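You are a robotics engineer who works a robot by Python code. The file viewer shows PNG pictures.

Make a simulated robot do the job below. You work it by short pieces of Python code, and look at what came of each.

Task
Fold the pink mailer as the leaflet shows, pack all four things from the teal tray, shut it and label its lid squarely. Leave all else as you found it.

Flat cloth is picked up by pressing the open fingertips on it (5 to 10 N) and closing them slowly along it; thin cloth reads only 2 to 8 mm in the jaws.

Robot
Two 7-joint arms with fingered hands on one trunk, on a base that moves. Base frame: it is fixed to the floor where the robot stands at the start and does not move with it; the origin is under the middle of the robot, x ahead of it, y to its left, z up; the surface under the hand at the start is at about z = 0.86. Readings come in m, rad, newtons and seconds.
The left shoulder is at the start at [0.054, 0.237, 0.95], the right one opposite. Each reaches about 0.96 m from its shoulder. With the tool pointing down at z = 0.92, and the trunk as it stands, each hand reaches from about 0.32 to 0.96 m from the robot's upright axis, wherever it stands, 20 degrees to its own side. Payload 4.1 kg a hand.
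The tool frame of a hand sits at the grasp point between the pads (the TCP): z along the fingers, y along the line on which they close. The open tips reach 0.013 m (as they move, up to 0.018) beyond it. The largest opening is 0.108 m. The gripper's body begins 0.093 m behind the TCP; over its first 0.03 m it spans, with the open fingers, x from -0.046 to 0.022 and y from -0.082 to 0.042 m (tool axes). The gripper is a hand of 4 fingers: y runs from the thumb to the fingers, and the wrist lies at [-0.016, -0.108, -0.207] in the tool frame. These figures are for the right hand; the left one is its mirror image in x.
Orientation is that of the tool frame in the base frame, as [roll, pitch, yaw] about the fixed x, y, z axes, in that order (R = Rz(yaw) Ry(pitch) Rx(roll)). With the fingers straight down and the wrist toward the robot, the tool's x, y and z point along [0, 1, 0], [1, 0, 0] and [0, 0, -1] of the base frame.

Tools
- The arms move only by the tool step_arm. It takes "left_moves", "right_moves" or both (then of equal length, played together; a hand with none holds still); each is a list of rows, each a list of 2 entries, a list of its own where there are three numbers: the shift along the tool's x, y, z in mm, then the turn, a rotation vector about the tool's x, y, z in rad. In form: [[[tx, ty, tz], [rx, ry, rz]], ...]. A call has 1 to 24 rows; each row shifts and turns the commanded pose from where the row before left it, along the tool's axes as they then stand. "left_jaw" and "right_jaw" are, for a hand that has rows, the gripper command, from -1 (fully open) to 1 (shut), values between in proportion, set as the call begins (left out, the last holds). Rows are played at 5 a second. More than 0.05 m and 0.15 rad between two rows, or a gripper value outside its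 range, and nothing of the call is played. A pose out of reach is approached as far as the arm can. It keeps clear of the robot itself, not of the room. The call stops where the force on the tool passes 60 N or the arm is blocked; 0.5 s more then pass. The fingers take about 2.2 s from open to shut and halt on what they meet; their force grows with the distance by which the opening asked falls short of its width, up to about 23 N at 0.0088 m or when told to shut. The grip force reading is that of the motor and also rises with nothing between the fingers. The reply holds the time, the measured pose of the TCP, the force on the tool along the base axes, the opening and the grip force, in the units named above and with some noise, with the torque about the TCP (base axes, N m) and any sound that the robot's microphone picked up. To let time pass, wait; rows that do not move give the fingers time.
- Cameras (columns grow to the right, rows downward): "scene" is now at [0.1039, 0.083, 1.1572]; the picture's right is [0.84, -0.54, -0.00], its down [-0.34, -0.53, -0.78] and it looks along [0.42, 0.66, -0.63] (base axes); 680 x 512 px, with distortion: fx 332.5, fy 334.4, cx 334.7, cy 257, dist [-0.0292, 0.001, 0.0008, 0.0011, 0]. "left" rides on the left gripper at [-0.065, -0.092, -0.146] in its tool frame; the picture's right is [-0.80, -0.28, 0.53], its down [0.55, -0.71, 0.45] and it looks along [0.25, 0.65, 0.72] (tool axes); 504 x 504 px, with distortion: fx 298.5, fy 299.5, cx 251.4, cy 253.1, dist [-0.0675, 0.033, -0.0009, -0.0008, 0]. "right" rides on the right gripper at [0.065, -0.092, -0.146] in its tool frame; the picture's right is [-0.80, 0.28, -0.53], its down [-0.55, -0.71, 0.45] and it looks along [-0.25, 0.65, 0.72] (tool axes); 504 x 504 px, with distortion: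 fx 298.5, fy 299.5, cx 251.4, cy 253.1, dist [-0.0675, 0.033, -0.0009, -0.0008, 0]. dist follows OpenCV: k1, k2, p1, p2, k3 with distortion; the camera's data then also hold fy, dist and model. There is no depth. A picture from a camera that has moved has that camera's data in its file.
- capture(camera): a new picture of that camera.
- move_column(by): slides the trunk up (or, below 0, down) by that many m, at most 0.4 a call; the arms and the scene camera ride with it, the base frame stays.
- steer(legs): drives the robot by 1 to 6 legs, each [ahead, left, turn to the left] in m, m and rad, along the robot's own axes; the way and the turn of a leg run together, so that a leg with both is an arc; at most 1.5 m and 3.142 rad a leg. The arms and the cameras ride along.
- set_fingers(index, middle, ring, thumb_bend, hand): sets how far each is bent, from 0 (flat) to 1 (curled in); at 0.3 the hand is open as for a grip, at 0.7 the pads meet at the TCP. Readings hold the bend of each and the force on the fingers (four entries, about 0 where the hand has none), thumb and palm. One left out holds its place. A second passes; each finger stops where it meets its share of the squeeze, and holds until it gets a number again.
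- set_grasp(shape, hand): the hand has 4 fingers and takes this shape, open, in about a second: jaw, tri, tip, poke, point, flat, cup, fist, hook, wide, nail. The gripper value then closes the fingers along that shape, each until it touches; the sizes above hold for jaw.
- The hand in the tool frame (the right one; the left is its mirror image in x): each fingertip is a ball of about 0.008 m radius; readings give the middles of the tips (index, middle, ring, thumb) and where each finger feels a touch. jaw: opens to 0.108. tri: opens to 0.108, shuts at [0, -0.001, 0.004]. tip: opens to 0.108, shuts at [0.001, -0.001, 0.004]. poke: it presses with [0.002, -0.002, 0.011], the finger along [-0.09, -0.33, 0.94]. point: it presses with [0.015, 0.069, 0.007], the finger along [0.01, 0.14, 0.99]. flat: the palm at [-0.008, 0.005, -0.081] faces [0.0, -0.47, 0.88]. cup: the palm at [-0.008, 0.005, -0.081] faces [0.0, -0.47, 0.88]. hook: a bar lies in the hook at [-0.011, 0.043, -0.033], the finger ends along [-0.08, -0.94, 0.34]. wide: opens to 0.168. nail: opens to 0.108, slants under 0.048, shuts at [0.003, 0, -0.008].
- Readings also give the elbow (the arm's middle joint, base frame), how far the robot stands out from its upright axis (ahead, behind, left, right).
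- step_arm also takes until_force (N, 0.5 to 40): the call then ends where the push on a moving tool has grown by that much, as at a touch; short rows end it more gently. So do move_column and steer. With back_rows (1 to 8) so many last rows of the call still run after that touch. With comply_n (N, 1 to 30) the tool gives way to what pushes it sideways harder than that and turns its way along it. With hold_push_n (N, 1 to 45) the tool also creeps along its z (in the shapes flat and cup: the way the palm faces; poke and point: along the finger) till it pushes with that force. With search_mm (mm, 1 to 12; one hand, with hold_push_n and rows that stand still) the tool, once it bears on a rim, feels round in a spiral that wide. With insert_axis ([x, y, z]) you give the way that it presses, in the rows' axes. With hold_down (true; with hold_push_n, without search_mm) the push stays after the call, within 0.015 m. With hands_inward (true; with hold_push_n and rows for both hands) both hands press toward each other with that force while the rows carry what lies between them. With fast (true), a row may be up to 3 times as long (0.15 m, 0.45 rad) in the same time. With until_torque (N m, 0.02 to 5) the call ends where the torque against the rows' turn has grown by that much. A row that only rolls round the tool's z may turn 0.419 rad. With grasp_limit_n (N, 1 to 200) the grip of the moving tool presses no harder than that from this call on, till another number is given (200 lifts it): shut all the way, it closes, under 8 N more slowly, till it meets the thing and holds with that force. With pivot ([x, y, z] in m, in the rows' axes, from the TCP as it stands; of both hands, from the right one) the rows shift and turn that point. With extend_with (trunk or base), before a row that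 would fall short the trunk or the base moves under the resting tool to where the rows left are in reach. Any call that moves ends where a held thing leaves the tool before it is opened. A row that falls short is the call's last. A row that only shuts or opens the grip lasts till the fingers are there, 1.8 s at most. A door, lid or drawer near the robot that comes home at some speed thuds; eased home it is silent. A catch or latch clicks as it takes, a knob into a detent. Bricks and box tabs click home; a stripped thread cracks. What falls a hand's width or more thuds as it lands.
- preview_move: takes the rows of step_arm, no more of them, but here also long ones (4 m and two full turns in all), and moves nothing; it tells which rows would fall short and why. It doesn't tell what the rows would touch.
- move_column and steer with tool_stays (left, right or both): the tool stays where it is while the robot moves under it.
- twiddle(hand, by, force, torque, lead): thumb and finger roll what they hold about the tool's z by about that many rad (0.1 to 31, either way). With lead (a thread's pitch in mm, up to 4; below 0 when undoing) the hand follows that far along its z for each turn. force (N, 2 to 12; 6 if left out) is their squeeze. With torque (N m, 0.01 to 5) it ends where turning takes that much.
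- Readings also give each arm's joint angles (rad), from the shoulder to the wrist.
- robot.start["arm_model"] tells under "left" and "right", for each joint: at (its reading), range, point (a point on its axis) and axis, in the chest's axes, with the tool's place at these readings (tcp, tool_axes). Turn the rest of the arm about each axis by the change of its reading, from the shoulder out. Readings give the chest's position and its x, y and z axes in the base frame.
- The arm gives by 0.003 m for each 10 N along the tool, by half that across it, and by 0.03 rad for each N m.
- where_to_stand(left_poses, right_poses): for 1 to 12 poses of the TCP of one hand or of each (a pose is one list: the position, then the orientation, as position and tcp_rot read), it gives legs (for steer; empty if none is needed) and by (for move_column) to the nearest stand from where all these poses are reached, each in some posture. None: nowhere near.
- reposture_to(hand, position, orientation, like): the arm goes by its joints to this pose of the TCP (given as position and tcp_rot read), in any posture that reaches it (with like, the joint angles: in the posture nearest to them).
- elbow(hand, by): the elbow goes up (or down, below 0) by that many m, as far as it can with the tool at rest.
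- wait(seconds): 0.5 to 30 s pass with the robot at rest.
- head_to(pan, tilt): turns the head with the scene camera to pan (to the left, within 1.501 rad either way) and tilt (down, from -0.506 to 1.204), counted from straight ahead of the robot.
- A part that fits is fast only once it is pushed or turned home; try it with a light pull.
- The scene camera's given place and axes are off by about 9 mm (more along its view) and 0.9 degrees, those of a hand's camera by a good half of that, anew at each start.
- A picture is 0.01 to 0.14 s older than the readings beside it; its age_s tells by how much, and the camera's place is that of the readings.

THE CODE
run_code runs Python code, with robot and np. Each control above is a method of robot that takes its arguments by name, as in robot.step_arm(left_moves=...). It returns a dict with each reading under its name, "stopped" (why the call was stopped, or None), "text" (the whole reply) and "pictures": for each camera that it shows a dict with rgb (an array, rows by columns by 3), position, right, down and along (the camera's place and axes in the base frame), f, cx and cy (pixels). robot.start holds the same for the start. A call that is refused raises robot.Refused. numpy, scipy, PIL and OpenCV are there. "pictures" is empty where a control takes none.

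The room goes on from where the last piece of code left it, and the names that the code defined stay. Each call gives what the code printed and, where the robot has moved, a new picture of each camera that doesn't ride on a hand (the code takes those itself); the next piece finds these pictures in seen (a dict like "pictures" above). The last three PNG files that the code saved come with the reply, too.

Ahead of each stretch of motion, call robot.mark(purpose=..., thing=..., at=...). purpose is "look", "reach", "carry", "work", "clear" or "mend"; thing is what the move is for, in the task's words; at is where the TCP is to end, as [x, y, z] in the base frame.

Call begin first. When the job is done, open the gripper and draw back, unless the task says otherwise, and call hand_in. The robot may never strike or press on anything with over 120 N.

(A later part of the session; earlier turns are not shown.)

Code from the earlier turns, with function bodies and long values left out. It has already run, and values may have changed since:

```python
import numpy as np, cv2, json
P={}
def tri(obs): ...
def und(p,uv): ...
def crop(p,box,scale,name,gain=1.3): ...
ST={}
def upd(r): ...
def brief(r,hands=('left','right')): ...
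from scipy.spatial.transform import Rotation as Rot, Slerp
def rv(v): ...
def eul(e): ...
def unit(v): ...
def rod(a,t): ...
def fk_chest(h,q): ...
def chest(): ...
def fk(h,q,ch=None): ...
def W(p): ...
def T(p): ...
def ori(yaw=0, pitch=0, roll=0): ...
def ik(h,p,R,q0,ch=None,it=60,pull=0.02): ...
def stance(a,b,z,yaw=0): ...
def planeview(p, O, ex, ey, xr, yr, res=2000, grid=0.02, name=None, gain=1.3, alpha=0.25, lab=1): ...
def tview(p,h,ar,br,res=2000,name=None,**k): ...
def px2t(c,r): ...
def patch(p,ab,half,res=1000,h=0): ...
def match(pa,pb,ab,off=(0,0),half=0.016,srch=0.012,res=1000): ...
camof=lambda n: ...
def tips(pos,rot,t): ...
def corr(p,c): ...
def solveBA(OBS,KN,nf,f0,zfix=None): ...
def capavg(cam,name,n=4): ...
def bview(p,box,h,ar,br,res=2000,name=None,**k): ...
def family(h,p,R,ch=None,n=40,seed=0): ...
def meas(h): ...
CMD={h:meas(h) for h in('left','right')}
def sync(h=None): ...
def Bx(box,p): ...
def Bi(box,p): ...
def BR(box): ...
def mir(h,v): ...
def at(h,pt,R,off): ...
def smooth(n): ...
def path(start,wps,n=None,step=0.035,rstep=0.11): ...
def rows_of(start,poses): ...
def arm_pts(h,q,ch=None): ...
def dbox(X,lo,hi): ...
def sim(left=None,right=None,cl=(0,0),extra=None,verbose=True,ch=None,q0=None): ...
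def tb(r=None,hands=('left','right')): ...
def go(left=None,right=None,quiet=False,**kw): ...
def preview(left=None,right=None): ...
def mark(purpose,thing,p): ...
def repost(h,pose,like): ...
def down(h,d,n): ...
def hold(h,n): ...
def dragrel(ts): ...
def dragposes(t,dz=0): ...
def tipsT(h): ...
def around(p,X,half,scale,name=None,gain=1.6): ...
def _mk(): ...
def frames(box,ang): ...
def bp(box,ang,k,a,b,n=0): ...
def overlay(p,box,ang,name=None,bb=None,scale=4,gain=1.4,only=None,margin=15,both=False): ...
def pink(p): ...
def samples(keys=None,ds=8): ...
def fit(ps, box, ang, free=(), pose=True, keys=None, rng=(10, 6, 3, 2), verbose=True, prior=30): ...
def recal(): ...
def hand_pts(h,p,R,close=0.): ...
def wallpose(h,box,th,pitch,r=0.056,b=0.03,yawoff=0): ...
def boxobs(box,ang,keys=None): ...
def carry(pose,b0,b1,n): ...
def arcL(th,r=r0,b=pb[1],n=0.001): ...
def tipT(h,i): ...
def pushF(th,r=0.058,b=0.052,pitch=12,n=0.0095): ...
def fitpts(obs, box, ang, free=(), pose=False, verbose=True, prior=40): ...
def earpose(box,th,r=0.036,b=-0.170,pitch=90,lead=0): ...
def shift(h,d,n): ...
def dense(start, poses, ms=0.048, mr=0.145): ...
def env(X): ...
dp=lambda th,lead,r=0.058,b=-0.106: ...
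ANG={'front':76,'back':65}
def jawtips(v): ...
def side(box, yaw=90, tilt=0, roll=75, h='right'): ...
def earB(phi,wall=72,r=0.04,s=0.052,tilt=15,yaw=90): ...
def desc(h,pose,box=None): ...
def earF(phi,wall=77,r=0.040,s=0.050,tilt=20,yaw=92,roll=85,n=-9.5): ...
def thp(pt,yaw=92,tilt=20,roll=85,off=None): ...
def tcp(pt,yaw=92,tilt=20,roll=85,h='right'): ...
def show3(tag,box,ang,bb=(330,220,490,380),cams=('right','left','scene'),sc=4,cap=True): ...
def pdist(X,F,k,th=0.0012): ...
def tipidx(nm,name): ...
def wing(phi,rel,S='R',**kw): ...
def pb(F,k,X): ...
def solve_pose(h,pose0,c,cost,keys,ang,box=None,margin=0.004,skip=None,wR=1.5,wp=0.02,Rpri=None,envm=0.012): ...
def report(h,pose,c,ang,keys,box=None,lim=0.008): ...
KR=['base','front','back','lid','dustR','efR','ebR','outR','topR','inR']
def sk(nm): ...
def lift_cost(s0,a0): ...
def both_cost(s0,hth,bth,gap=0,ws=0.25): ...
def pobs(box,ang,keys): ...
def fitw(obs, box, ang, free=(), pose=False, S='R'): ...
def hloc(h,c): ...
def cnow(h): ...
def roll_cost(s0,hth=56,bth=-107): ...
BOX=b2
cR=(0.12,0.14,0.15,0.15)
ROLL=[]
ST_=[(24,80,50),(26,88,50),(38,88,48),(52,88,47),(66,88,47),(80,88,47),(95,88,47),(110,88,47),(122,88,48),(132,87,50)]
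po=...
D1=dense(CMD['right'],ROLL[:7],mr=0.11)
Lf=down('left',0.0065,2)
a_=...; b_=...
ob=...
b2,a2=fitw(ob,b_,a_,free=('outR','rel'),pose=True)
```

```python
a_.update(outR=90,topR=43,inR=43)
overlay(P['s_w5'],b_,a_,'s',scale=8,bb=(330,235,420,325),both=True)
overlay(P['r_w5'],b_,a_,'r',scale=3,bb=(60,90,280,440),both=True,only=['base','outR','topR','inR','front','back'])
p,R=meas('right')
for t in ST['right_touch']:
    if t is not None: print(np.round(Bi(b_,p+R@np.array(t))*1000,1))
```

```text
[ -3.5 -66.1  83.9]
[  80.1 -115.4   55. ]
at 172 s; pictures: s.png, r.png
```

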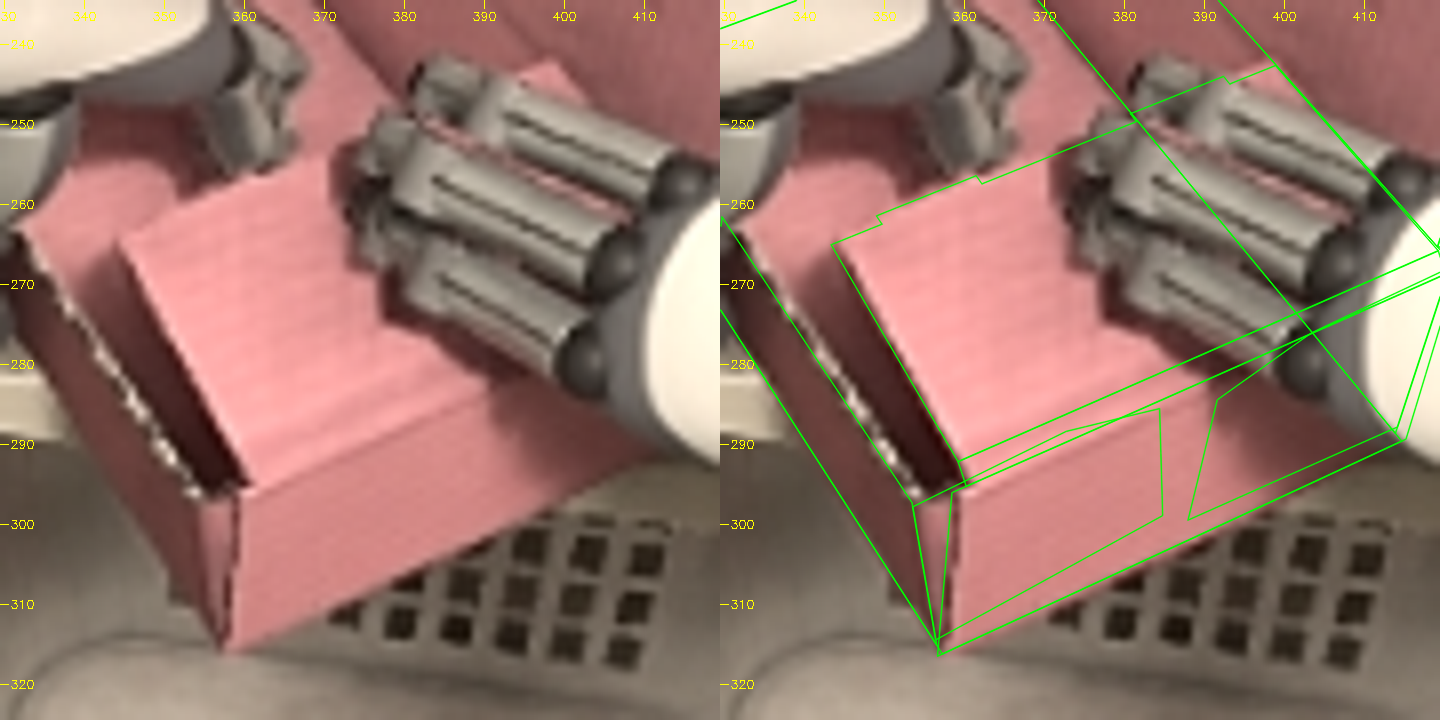

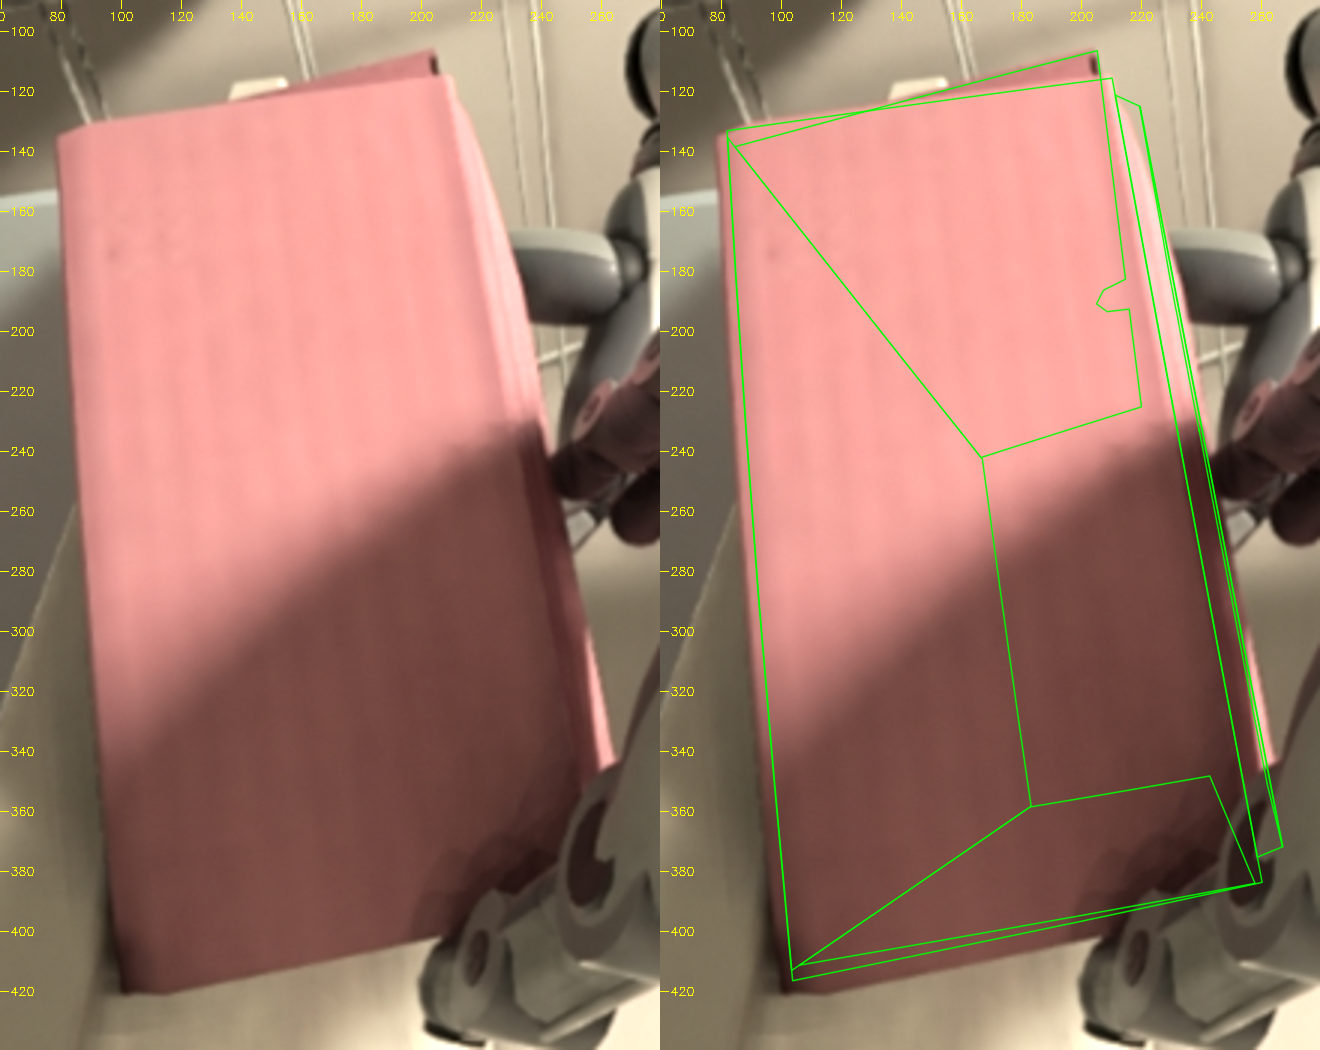

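```python
BOX=[0.043,0.158,-52.9]; ANG.update(front=82,back=87,efR=90,ebR=90)
cR=(0.13,0.14,0.15,0.15)
def piv_cost(s0,a0,th=None):
    def cost(X,nm,F,p,R):
        I=[tipidx(nm,k) for k in('index','middle','ring')]; f=pb(F,'inR',X[I]); j=f[:,2].argmax()
        o=[(f[j,2]+8.5)*2,(-f[0,1]-198-s0)*0.5,(f[0,0]-a0)*0.3]
        if th is not None: o+=list((Bi(BOX,X[tipidx(nm,'thumb')])*1000-th)*0.3)
        return o
    return cost
Rf=BR(BOX)@ori(90,40)
A=wing(90,98); p1=solve_pose('right',CMD['right'],cR,piv_cost(47,-5,(89,-111,49)),['topR','dustR','lid'],A,wR=10)
print(report('right',p1,cR,A,KR,lim=0.006))
A=wing(90,100); p2=solve_pose('right',p1,cR,piv_cost(43,-8,(86,-131,48)),['topR','dustR','lid'],A,wR=10)
print(report('right',p2,cR,A,KR,lim=0.006))
sl=Slerp([0,1],Rot.from_matrix([p2[1],Rf])); print(np.degrees((Rot.from_matrix(p2[1]).inv()*Rot.from_matrix(Rf)).magnitude()))
A1=[p1,p2]; po=p2
for t in np.linspace(0,1,8)[1:]:
    Rp=sl(t).as_matrix(); g=at('right',po[0]+po[1]@np.array([0.009,0.054,0.004]),Rp,np.array([0.009,0.054,0.004]))
    po=solve_pose('right',g,cR,piv_cost(43-3*t,-8-6*t),['dustR','lid'],A,wR=300); A1.append(po)
    print(report('right',po,cR,A,KR,lim=0.008))
q=sim(right=A1,cl=(0,0.15))
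print([ (round(np.linalg.norm(a[0])),round(np.linalg.norm(a[1]),2)) for a in rows_of(CMD['right'],A1)])
```

```text
p [ 42.7 -89.4  68.1] z [ 0.19  0.81 -0.55] y [-0.78  0.47  0.42] th [  88. -110.   49.] ix [ -4. -64.  82.] | back/thumb-1 -1, ebR/thumb-1 -1, outR/thumb-1 -1, inR/index -1
p [  39.4 -100.1   68.1] z [ 0.28  0.77 -0.58] y [-0.72  0.57  0.4 ] th [  82. -127.   50.] ix [ -4. -69.  81.] | back/thumb 4, ebR/thumb 4, outR/thumb 2, inR/index -1
50.633848196572146
p [  31.1 -101.6   63.7] z [ 0.25  0.74 -0.62] y [-0.64  0.61  0.47] th [  70. -131.   41.] ix [ -9. -68.  81.] | ebR/thumb 7, outR/thumb 4, inR/index -1
p [  26.1 -104.4   59.9] z [ 0.22  0.72 -0.66] y [-0.54  0.65  0.53] th [  60. -136.   33.] ix [-10. -69.  81.] | inR/index -1
p [  20.6 -107.    56.7] z [ 0.18  0.7  -0.69] y [-0.44  0.68  0.58] th [  50. -141.   27.] ix [-11. -69.  81.] | inR/index -1, inR/middle 8
p [  14.7 -109.3   54. ] z [ 0.14  0.68 -0.72] y [-0.34  0.71  0.61] th [  39. -145.   22.] ix [-11. -69.  81.] | inR/index -1, inR/middle 6
p [   8.4 -111.4   52. ] z [ 0.1   0.67 -0.74] y [-0.23  0.74  0.64] th [  27. -149.   18.] ix [-12. -70.  81.] | inR/index -1, inR/middle 4
p [   1.8 -113.2   50.6] z [ 0.05  0.65 -0.75] y [-0.11  0.75  0.65] th [  14. -152.   15.] ix [-13. -70.  82.] | inR/index -1, inR/middle 1, inR/ring 6
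p [  -5.  -114.7   49.9] z [-0.    0.64 -0.77] y [-0.    0.77  0.64] th [   1. -154.   14.] ix [-14. -71.  82.] | inR/index -1, inR/middle -1, inR/ring 1
  n 9 joint margin {'right': (np.float64(0.49), 8)} {'right': [0.29, 0.65, -0.98, 2.02, -0.48, -0.53, 1.12]}
   r:table 32@3 thumb | hands 39@0 palm/middle
[(5, np.float64(0.05)), (11, np.float64(0.12)), (10, np.float64(0.13)), (7, np.float64(0.13)), (7, np.float64(0.13)), (7, np.float64(0.13)), (7, np.float64(0.13)), (7, np.float64(0.13)), (7, np.float64(0.13))]
at 172 s; pictures: none, as the robot has not moved
```

```python
mark('work','right inner wall of the pink mailer',A1[-1][0])
r=go(left=down('left',0.0065,2),right=A1); print(ST['right_touch'],cnow('right')); print('right tips',np.round([Bi(BOX,t)*1000 for t in tipsT('right')],1).tolist())
show3('w6',BOX,wing(88,100),bb=(320,180,470,340))
```

```text
t 174.4 stopped None ["left joints allow a turn about the tool's z of: [6.283, -2.967]", "right joints allow a turn about the tool's z of: [1.396, -4.014]"]
   left [ 15.9 199.   14.6] err [ 1.3 -0.4  4.9] [-0.5 -0.7 -0. ] F [-1.5  1.  10.7] M [-0.39 -0.43 -0.01] gap 0.0784 ff [0.1, 10.1, 0.0, 0.0, 1.1, 0.1] q [1.67, 0.73, -2.37, 1.68, -0.42, -0.16, 2.38]
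   right [-52.9  93.4  50.5] err [-1.4  0.6  0.6] [ 0.1 -0.3 -0. ] F [ 0.9 -1.1  2.7] M [ 0.1  -0.12 -0.1 ] gap 0.0933 ff [1.6, 1.0, 0.0, 0.0, 0.0, 0.0] q [0.28, 0.65, -0.97, 2.03, -0.48, -0.53, 1.11]
[[0.0082, 0.0503, 0.0088], [-0.0094, 0.0507, 0.0092], None, None] (0.1339622641509433, 0.1277777777777777, 0.1611111111111111, 0.13269230769230764)
right tips [[-14.9, -71.7, 82.2], [4.1, -70.6, 82.7], [19.9, -74.7, 84.8], [-0.4, -154.7, 13.1]]
at 174 s; pictures: scene, r.png, l.png, s.png
```

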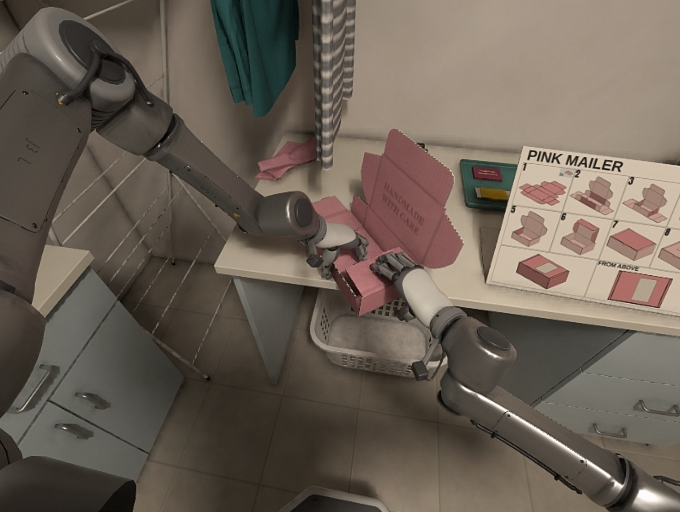

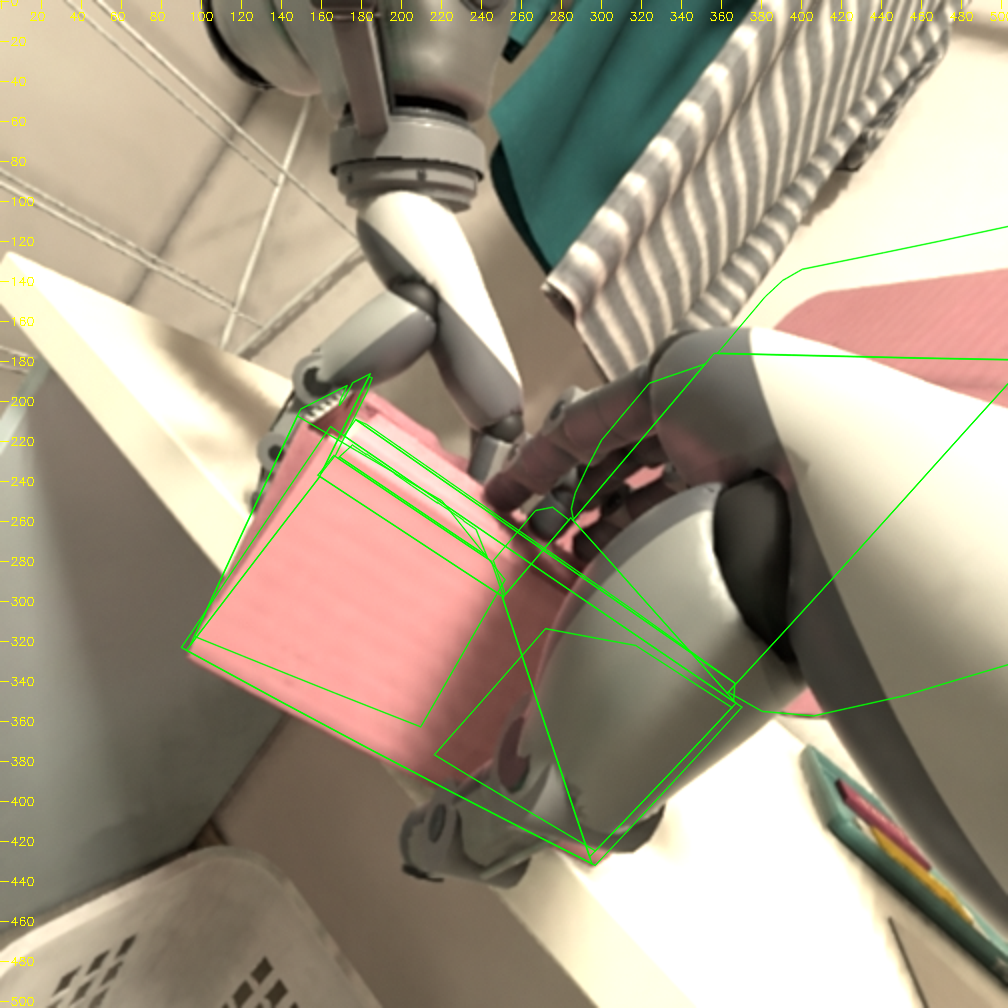

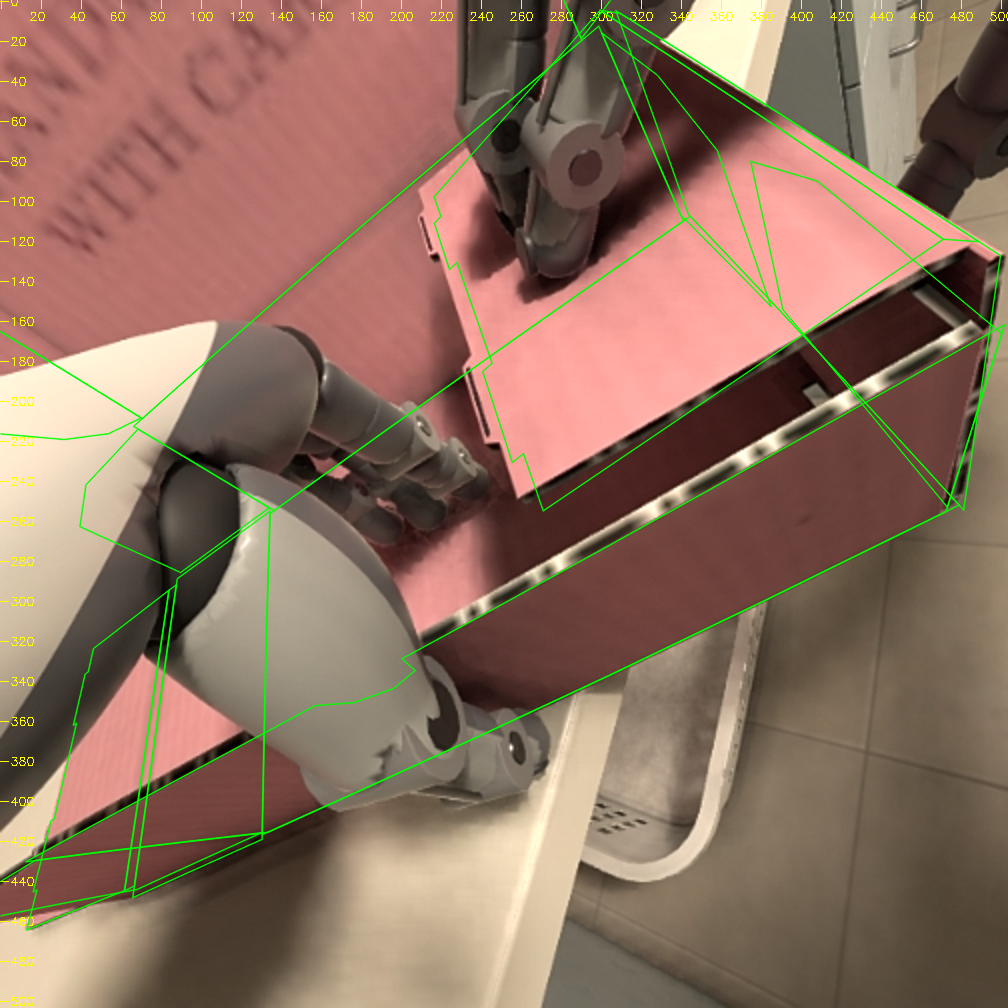

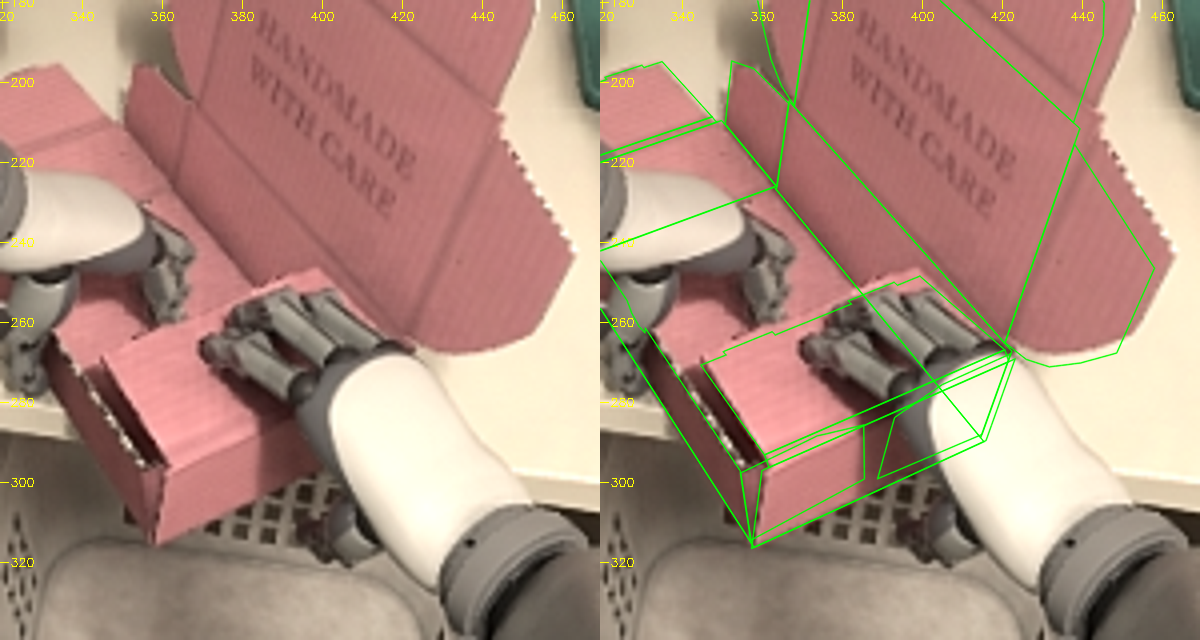

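```python
def fpose(fb,fh,pitch,c,a=-5,h='right',box=None):
    # index tip at (b',h) of the box, hand across the side wall
    box=box or BOX; s=1 if h=='right' else -1
    R=BR(box)@ori(90*s,pitch); tip=np.array([0,0.061-0.053*c,0.004])
    return Bx(box,np.array([a,s*fb,fh])/1000)-R@tip,R
A2=[fpose(-71,81.5,40-1.0*i,c) for i,c in enumerate((0.22,0.31,0.40,0.47,0.47))]
for x,c in zip(A2,(0.22,0.31,0.40,0.47,0.47)): print(report('right',x,c,wing(88,100),KR,lim=0.008))
r=go(right=A2,right_jaw=-0.06); tb(r,('left',)); print(ST['right_touch'],cnow('right')); print('right tips',np.round([Bi(BOX,t)*1000 for t in tipsT('right')],1).tolist())
show3('w7',BOX,wing(88,100),bb=(320,180,470,340),cams=('left','right'))
```

```text
p [  -5.  -111.4   52.8] z [ 0.    0.64 -0.77] y [0.   0.77 0.64] th [   0. -148.   19.] ix [-14. -71.  82.] | inR/index -2, inR/middle -2, inR/ring 1
p [  -5.  -108.2   56.6] z [ 0.    0.63 -0.78] y [0.   0.78 0.63] th [  -0. -142.   27.] ix [-14. -71.  82.] | inR/index -2, inR/middle -2, inR/ring 1
p [  -5.  -104.8   60.1] z [ 0.    0.62 -0.79] y [0.   0.79 0.62] th [  -1. -135.   34.] ix [-14. -71.  82.] | outR/thumb 7, inR/index -2, inR/middle -2, inR/ring 1
p [  -5.  -102.2   63. ] z [ 0.   0.6 -0.8] y [0.  0.8 0.6] th [  -1. -130.   39.] ix [-14. -71.  82.] | efR/thumb 8, ebR/thumb 8, outR/thumb 2, inR/index -2, inR/middle -2, inR/ring 1
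p [  -5.  -102.5   63.5] z [ 0.    0.59 -0.81] y [0.   0.81 0.59] th [  -1. -131.   40.] ix [-14. -71.  82.] | outR/thumb 3, inR/index -2, inR/middle -2, inR/ring 1
t 175.9 stopped None ["right joints allow a turn about the tool's z of: [1.396, -3.84]"]
   right [-43.5 100.4  62.5] err [-1.7  0.2 -1. ] [-0.1 -0.3  0.1] F [0.1 0.5 2.4] M [ 0.06 -0.06 -0.02] gap 0.0653 ff [1.7, 0.2, 0.0, 0.1, 0.4, 0.0] q [0.4, 0.68, -1.04, 2.07, -0.34, -0.66, 1.08]
t 175.9 stopped None ["right joints allow a turn about the tool's z of: [1.396, -3.84]"]
   left [ 15.9 199.1  14.5] err [ 1.4 -0.3  4.8] [-0.5 -0.7 -0. ] F [-2.1  1.  11.2] M [-0.45 -0.48 -0.07] gap 0.0784 ff [0.1, 10.7, 0.1, 0.0, 0.8, 0.1] q [1.67, 0.73, -2.37, 1.68, -0.42, -0.16, 2.38]
[[0.009, 0.0408, 0.0093], None, None, [-0.0033, -0.0264, 0.0061]] (0.33018867924528306, 0.3166666666666666, 0.35555555555555557, 0.5403846153846155)
right tips [[-16.1, -65.9, 84.4], [3.4, -65.2, 85.9], [21.0, -69.2, 88.0], [-3.2, -128.9, 41.1]]
at 176 s; pictures: scene, l.png, r.png
```

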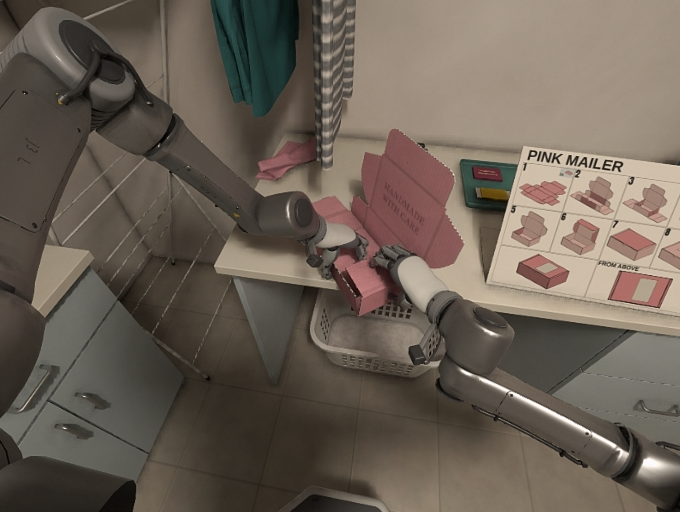

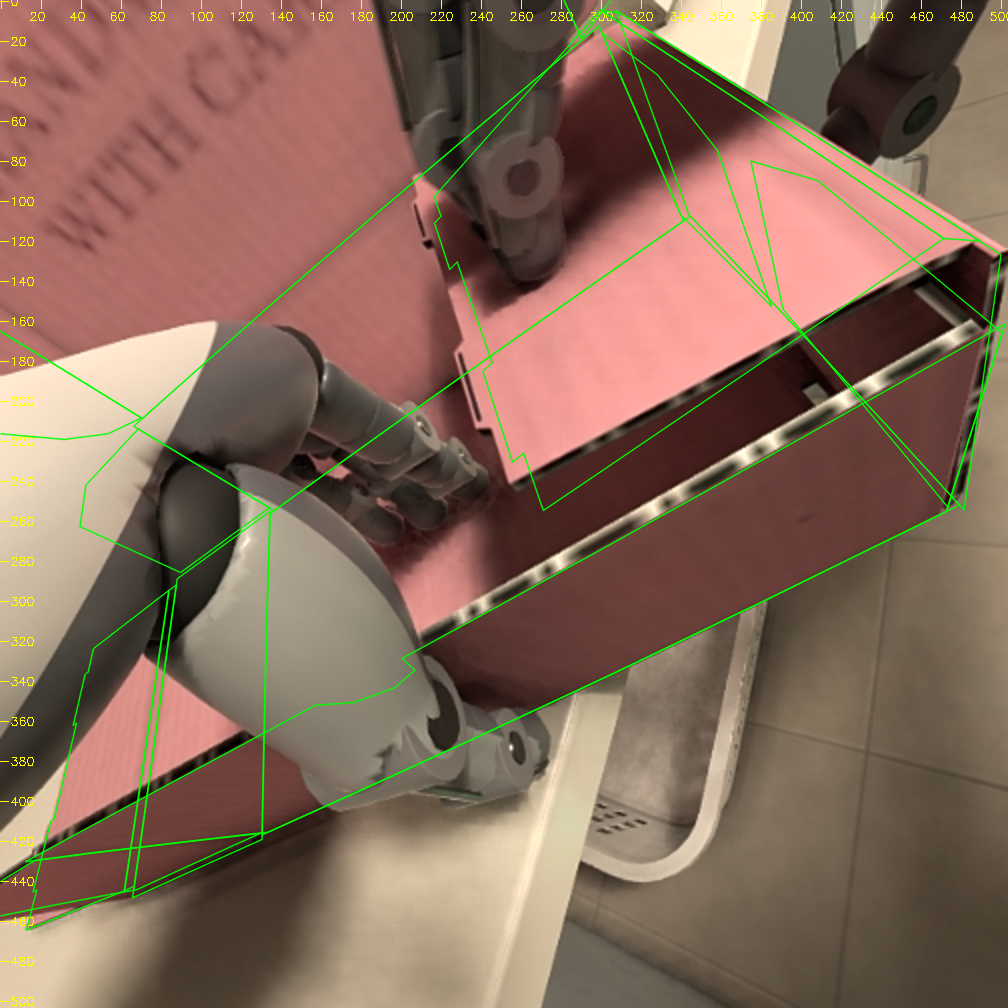

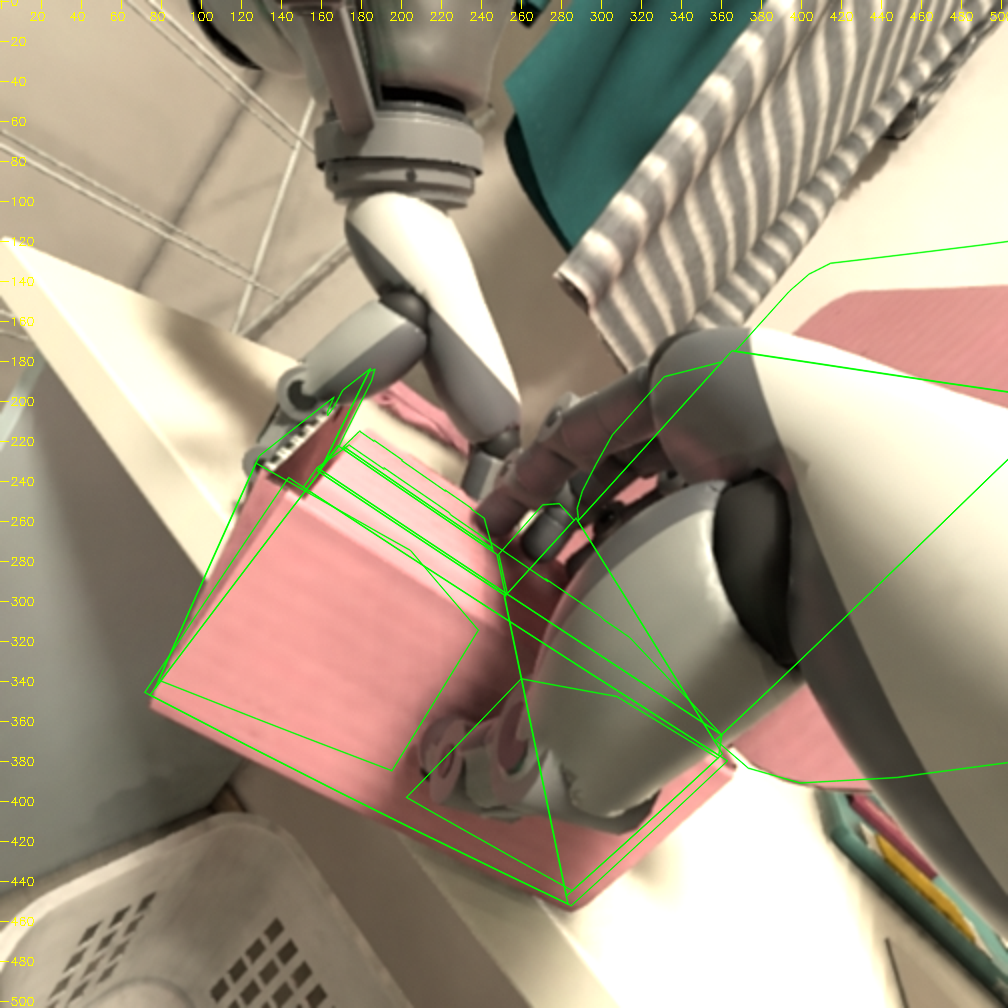

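```python
def tpose(tb_,th,pitch,c,a=-5,h='right',box=None):
    box=box or BOX; s=1 if h=='right' else -1
    R=BR(box)@ori(90*s,pitch); tip=np.array([0,-0.061+0.052*c,0.003])
    return Bx(box,np.array([a,s*tb_,th])/1000)-R@tip,R
B1=[tpose(-127.5,42,p,c,a=-4) for p,c in ((33,0.56),(29,0.60),(25,0.64),(21,0.68),(18,0.72),(17,0.72))]
for x in B1: print(desc('right',x))
r=go(right=B1,right_jaw=0.5,grasp_limit_n=8); tb(r,('left',)); print(ST['right_touch'],cnow('right')); print('right tips',np.round([Bi(BOX,t)*1000 for t in tipsT('right')],1).tolist())
show3('w8',BOX,wing(89,140),bb=(320,180,470,340),cams=('left','right'))
```

```text
p [  -4.  -102.4   61.9] z [ 0.    0.54 -0.84] y [0.   0.84 0.54]
p [  -4.  -102.9   59.1] z [ 0.    0.48 -0.87] y [0.   0.87 0.48]
p [  -4.  -103.6   56.4] z [ 0.    0.42 -0.91] y [0.   0.91 0.42]
p [  -4.  -104.6   54. ] z [ 0.    0.36 -0.93] y [0.   0.93 0.36]
p [  -4.  -106.    52.1] z [ 0.    0.31 -0.95] y [0.   0.95 0.31]
p [  -4.  -105.8   51.8] z [ 0.    0.29 -0.96] y [0.   0.96 0.29]
t 177.9 stopped stopped in row 6 (right hand): the held thing left the tool; the commanded pose is now the measured one ["right joints allow a turn about the tool's z of: [1.571, -4.189]", 'stopped in row 6 (right hand): the held thing left the tool; the commanded pose is now the measured one']
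   right [-45.3  98.1  51.3] err [-1.5  0.7 -0.5] [ 0.1 -0.1 -0.1] F [1.4 0.8 2.1] M [ 0.04  0.01 -0.08] gap 0.0448 ff [2.4, 0.8, 0.1, 0.1, 1.2, 0.0] q [0.66, 0.74, -1.19, 2.16, 0.11, -0.98, 1.02]
t 177.9 stopped stopped in row 6 (right hand): the held thing left the tool; the commanded pose is now the measured one ["right joints allow a turn about the tool's z of: [1.571, -4.189]", 'stopped in row 6 (right hand): the held thing left the tool; the commanded pose is now the measured one']
   left [ 16.  198.7  15. ] err [ 1.4 -0.7  5.3] [-0.7 -0.9 -0.1] F [-1.8 -0.2  1.4] M [-0.11 -0.09 -0.07] gap 0.0778 ff [0.0, 1.8, 0.0, 0.1, 0.7, 0.1] q [1.67, 0.74, -2.37, 1.69, -0.43, -0.17, 2.37]
[[0.0082, 0.0287, 0.0083], [-0.0104, 0.03, 0.0093], None, [-0.0007, -0.0157, 0.004]] (0.5075471698113208, 0.5092592592592592, 0.4444444444444445, 0.723076923076923)
right tips [[-13.7, -72.7, 57.2], [4.5, -72.4, 57.7], [21.4, -70.3, 62.6], [-5.2, -128.2, 41.9]]
at 178 s; pictures: scene, l.png, r.png
```

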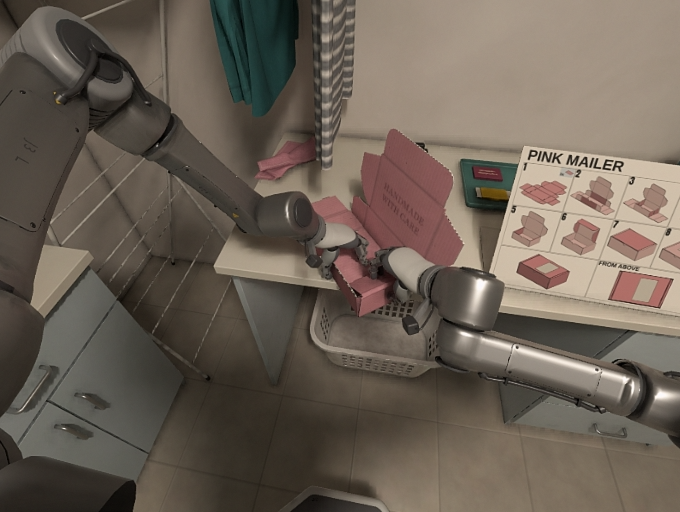

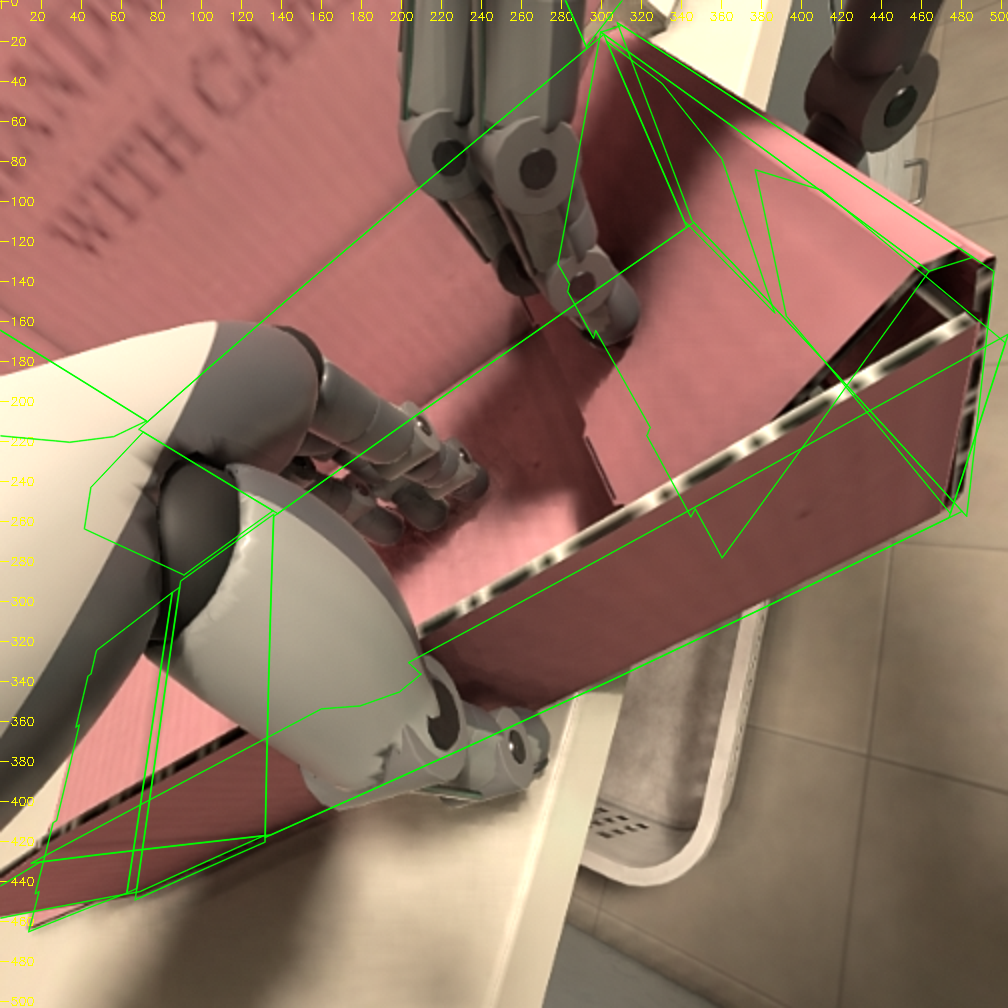

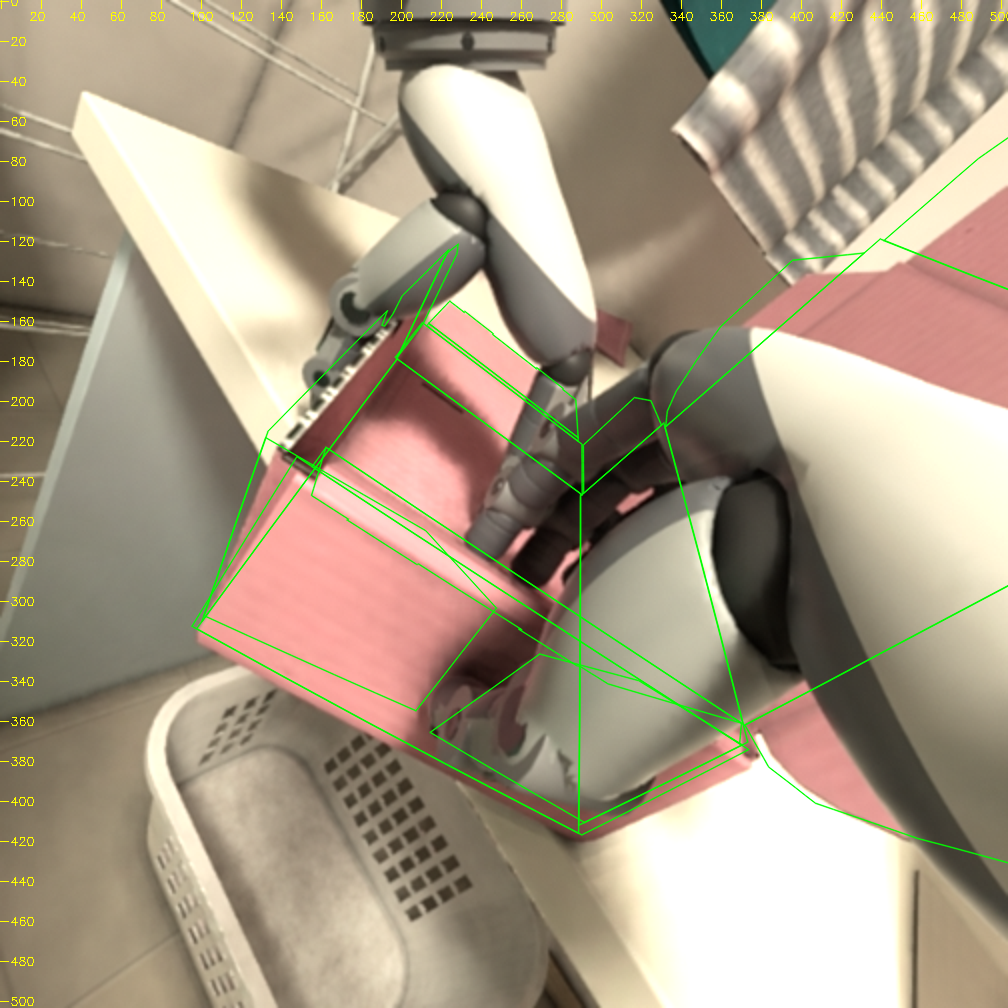

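```python
sync('left'); sync('right')
B2=[tpose(-127.5,41,p,c,a=-4) for p,c in ((14,0.75),(10,0.79),(6,0.83),(2,0.87),(0,0.90),(0,0.91),(0,0.91))]
r=go(left=down('left',0.0065,2),right=B2,right_jaw=1.0); print(ST['right_touch'],cnow('right')); print('right tips',np.round([Bi(BOX,t)*1000 for t in tipsT('right')],1).tolist())
show3('w9',BOX,wing(90,175),bb=(320,180,470,340),cams=('left','right'))
```

```text
t 179.5 stopped stopped in row 5 (left hand): the held thing left the tool; the commanded pose is now the measured one ["left joints allow a turn about the tool's z of: [6.283, -2.094]", "right joints allow a turn about the tool's z of: [1.222, -0.873]", 'stopped in row 5 (left hand): the held thing left the tool; the commanded pose is now the measured one']
   left [ 17.6 197.8  13.6] err [ 1.6 -1.   5.1] [-0.5 -0.7 -0.2] F [-1.7  0.4  3.3] M [-0.12 -0.17  0.01] gap 0.0776 ff [0.0, 3.3, 0.1, 0.1, 1.1, 0.0] q [1.65, 0.74, -2.35, 1.69, -0.44, -0.18, 2.36]
   right [-46.9  95.5  47.6] err [3.3 2.9 3.6] [ 4.3 -6.  -0.1] F [1.5 1.  0.9] M [ 0.03 -0.01 -0.02] gap 0.039 ff [2.2, 0.2, 0.1, 0.1, 0.6, 0.0] q [0.78, 0.74, -1.22, 2.15, 0.34, -1.11, 0.98]
[[0.0092, 0.0239, 0.0064], None, None, [-0.0015, -0.0114, 0.0029]] (0.6132075471698114, 0.5907407407407407, 0.5018518518518519, 0.8)
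right tips [[-13.6, -80.6, 47.3], [6.0, -78.9, 46.4], [22.5, -74.8, 51.9], [-3.0, -128.4, 43.4]]
at 180 s; pictures: scene, l.png, r.png
```

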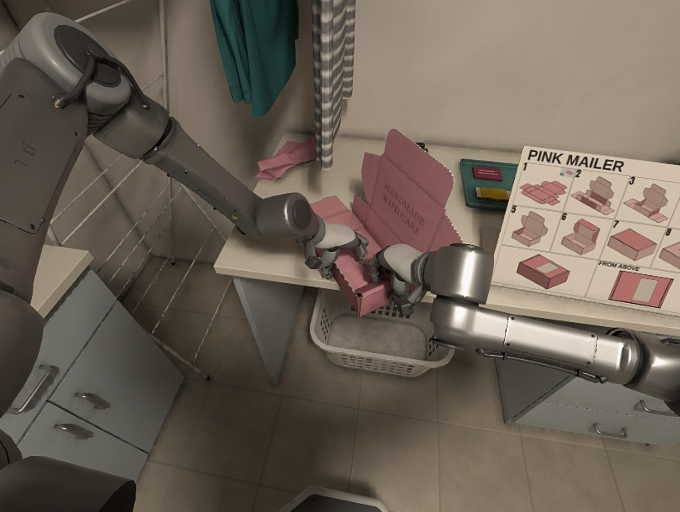

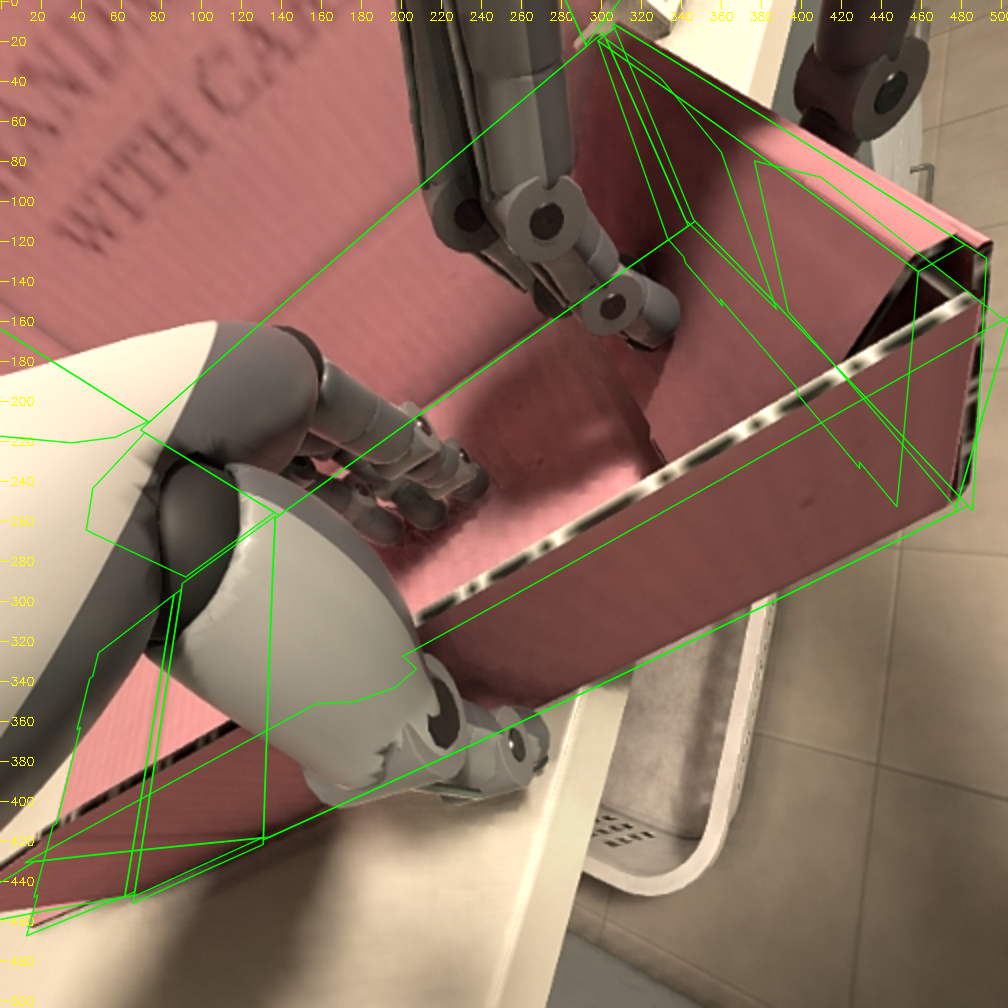

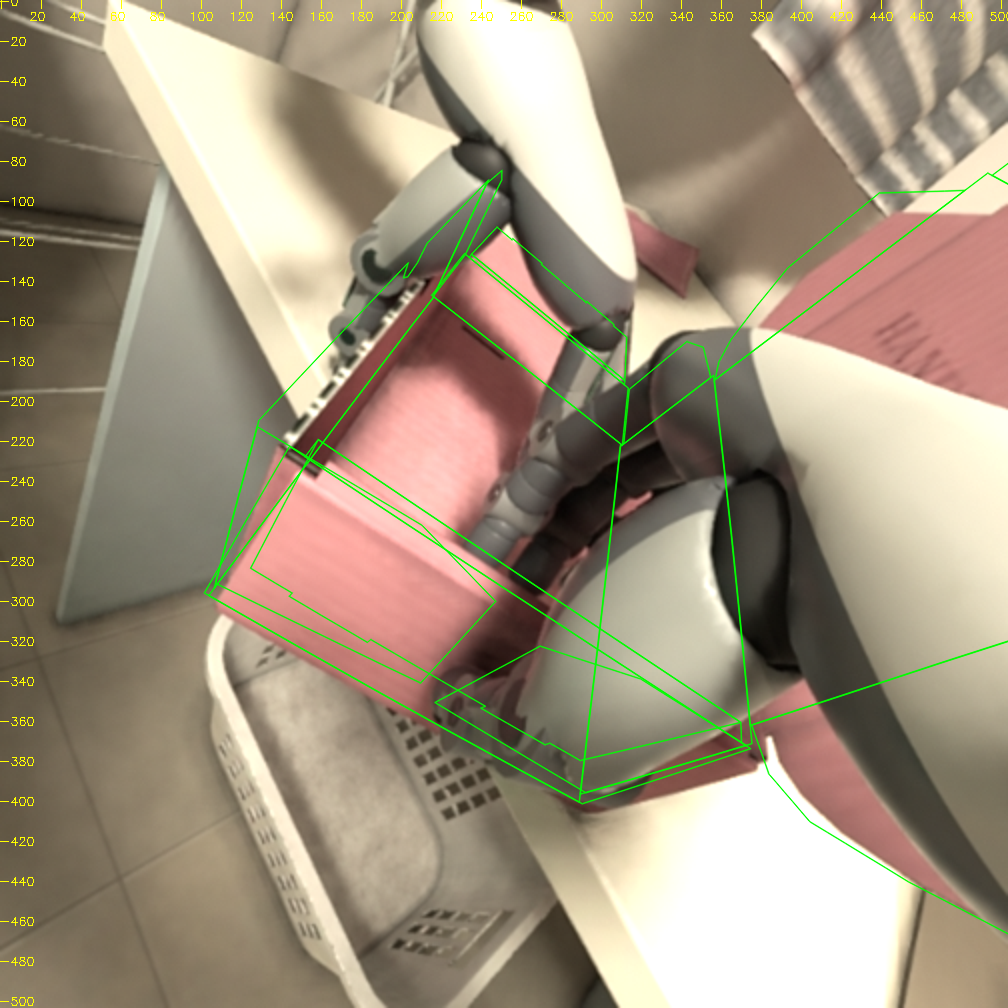

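```python
sync('left'); sync('right')
B3=[tpose(-127.5,41,p,c,a=-3) for p,c in ((4,0.83),(1,0.86),(0,0.89),(0,0.90),(0,0.90),(0,0.90),(0,0.90),(0,0.90))]
r=go(right=B3,right_jaw=1.0,grasp_limit_n=200); tb(r,('left',)); print(ST['right_touch'],cnow('right')); print('right tips',np.round([Bi(BOX,t)*1000 for t in tipsT('right')],1).tolist())
show3('w10',BOX,wing(90,180,front=85),bb=(320,180,470,340),cams=('left','right'))
```

```text
t 181.6 stopped None ["right joints allow a turn about the tool's z of: [1.047, -4.014]"]
   right [-48.6  91.7  42.4] err [ 0.5 -0.4 -1.6] [ 0.3  0.  -0.2] F [1.1 0.8 1. ] M [ 0.06 -0.01  0.01] gap 0.0319 ff [2.9, 0.1, 0.1, 0.0, 1.3, 0.0] q [0.86, 0.73, -1.24, 2.13, 0.5, -1.18, 0.96]
t 181.6 stopped None ["right joints allow a turn about the tool's z of: [1.047, -4.014]"]
   left [ 17.4 197.6  13.7] err [-0.3 -0.1  0.1] [0. 0. 0.] F [-0.6  0.6  3.4] M [-0.09 -0.11 -0.04] gap 0.0776 ff [0.0, 2.7, 0.1, 0.1, 0.9, 0.1] q [1.65, 0.74, -2.35, 1.69, -0.43, -0.18, 2.36]
[[0.0088, 0.0207, 0.0056], None, None, [-0.0002, -0.0081, 0.003]] (0.6792452830188679, 0.661111111111111, 0.5018518518518519, 0.8865384615384616)
right tips [[-11.4, -88.1, 38.8], [8.1, -86.9, 38.7], [24.6, -78.3, 42.1], [-2.7, -128.0, 40.3]]
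at 182 s; pictures: scene, l.png, r.png
```

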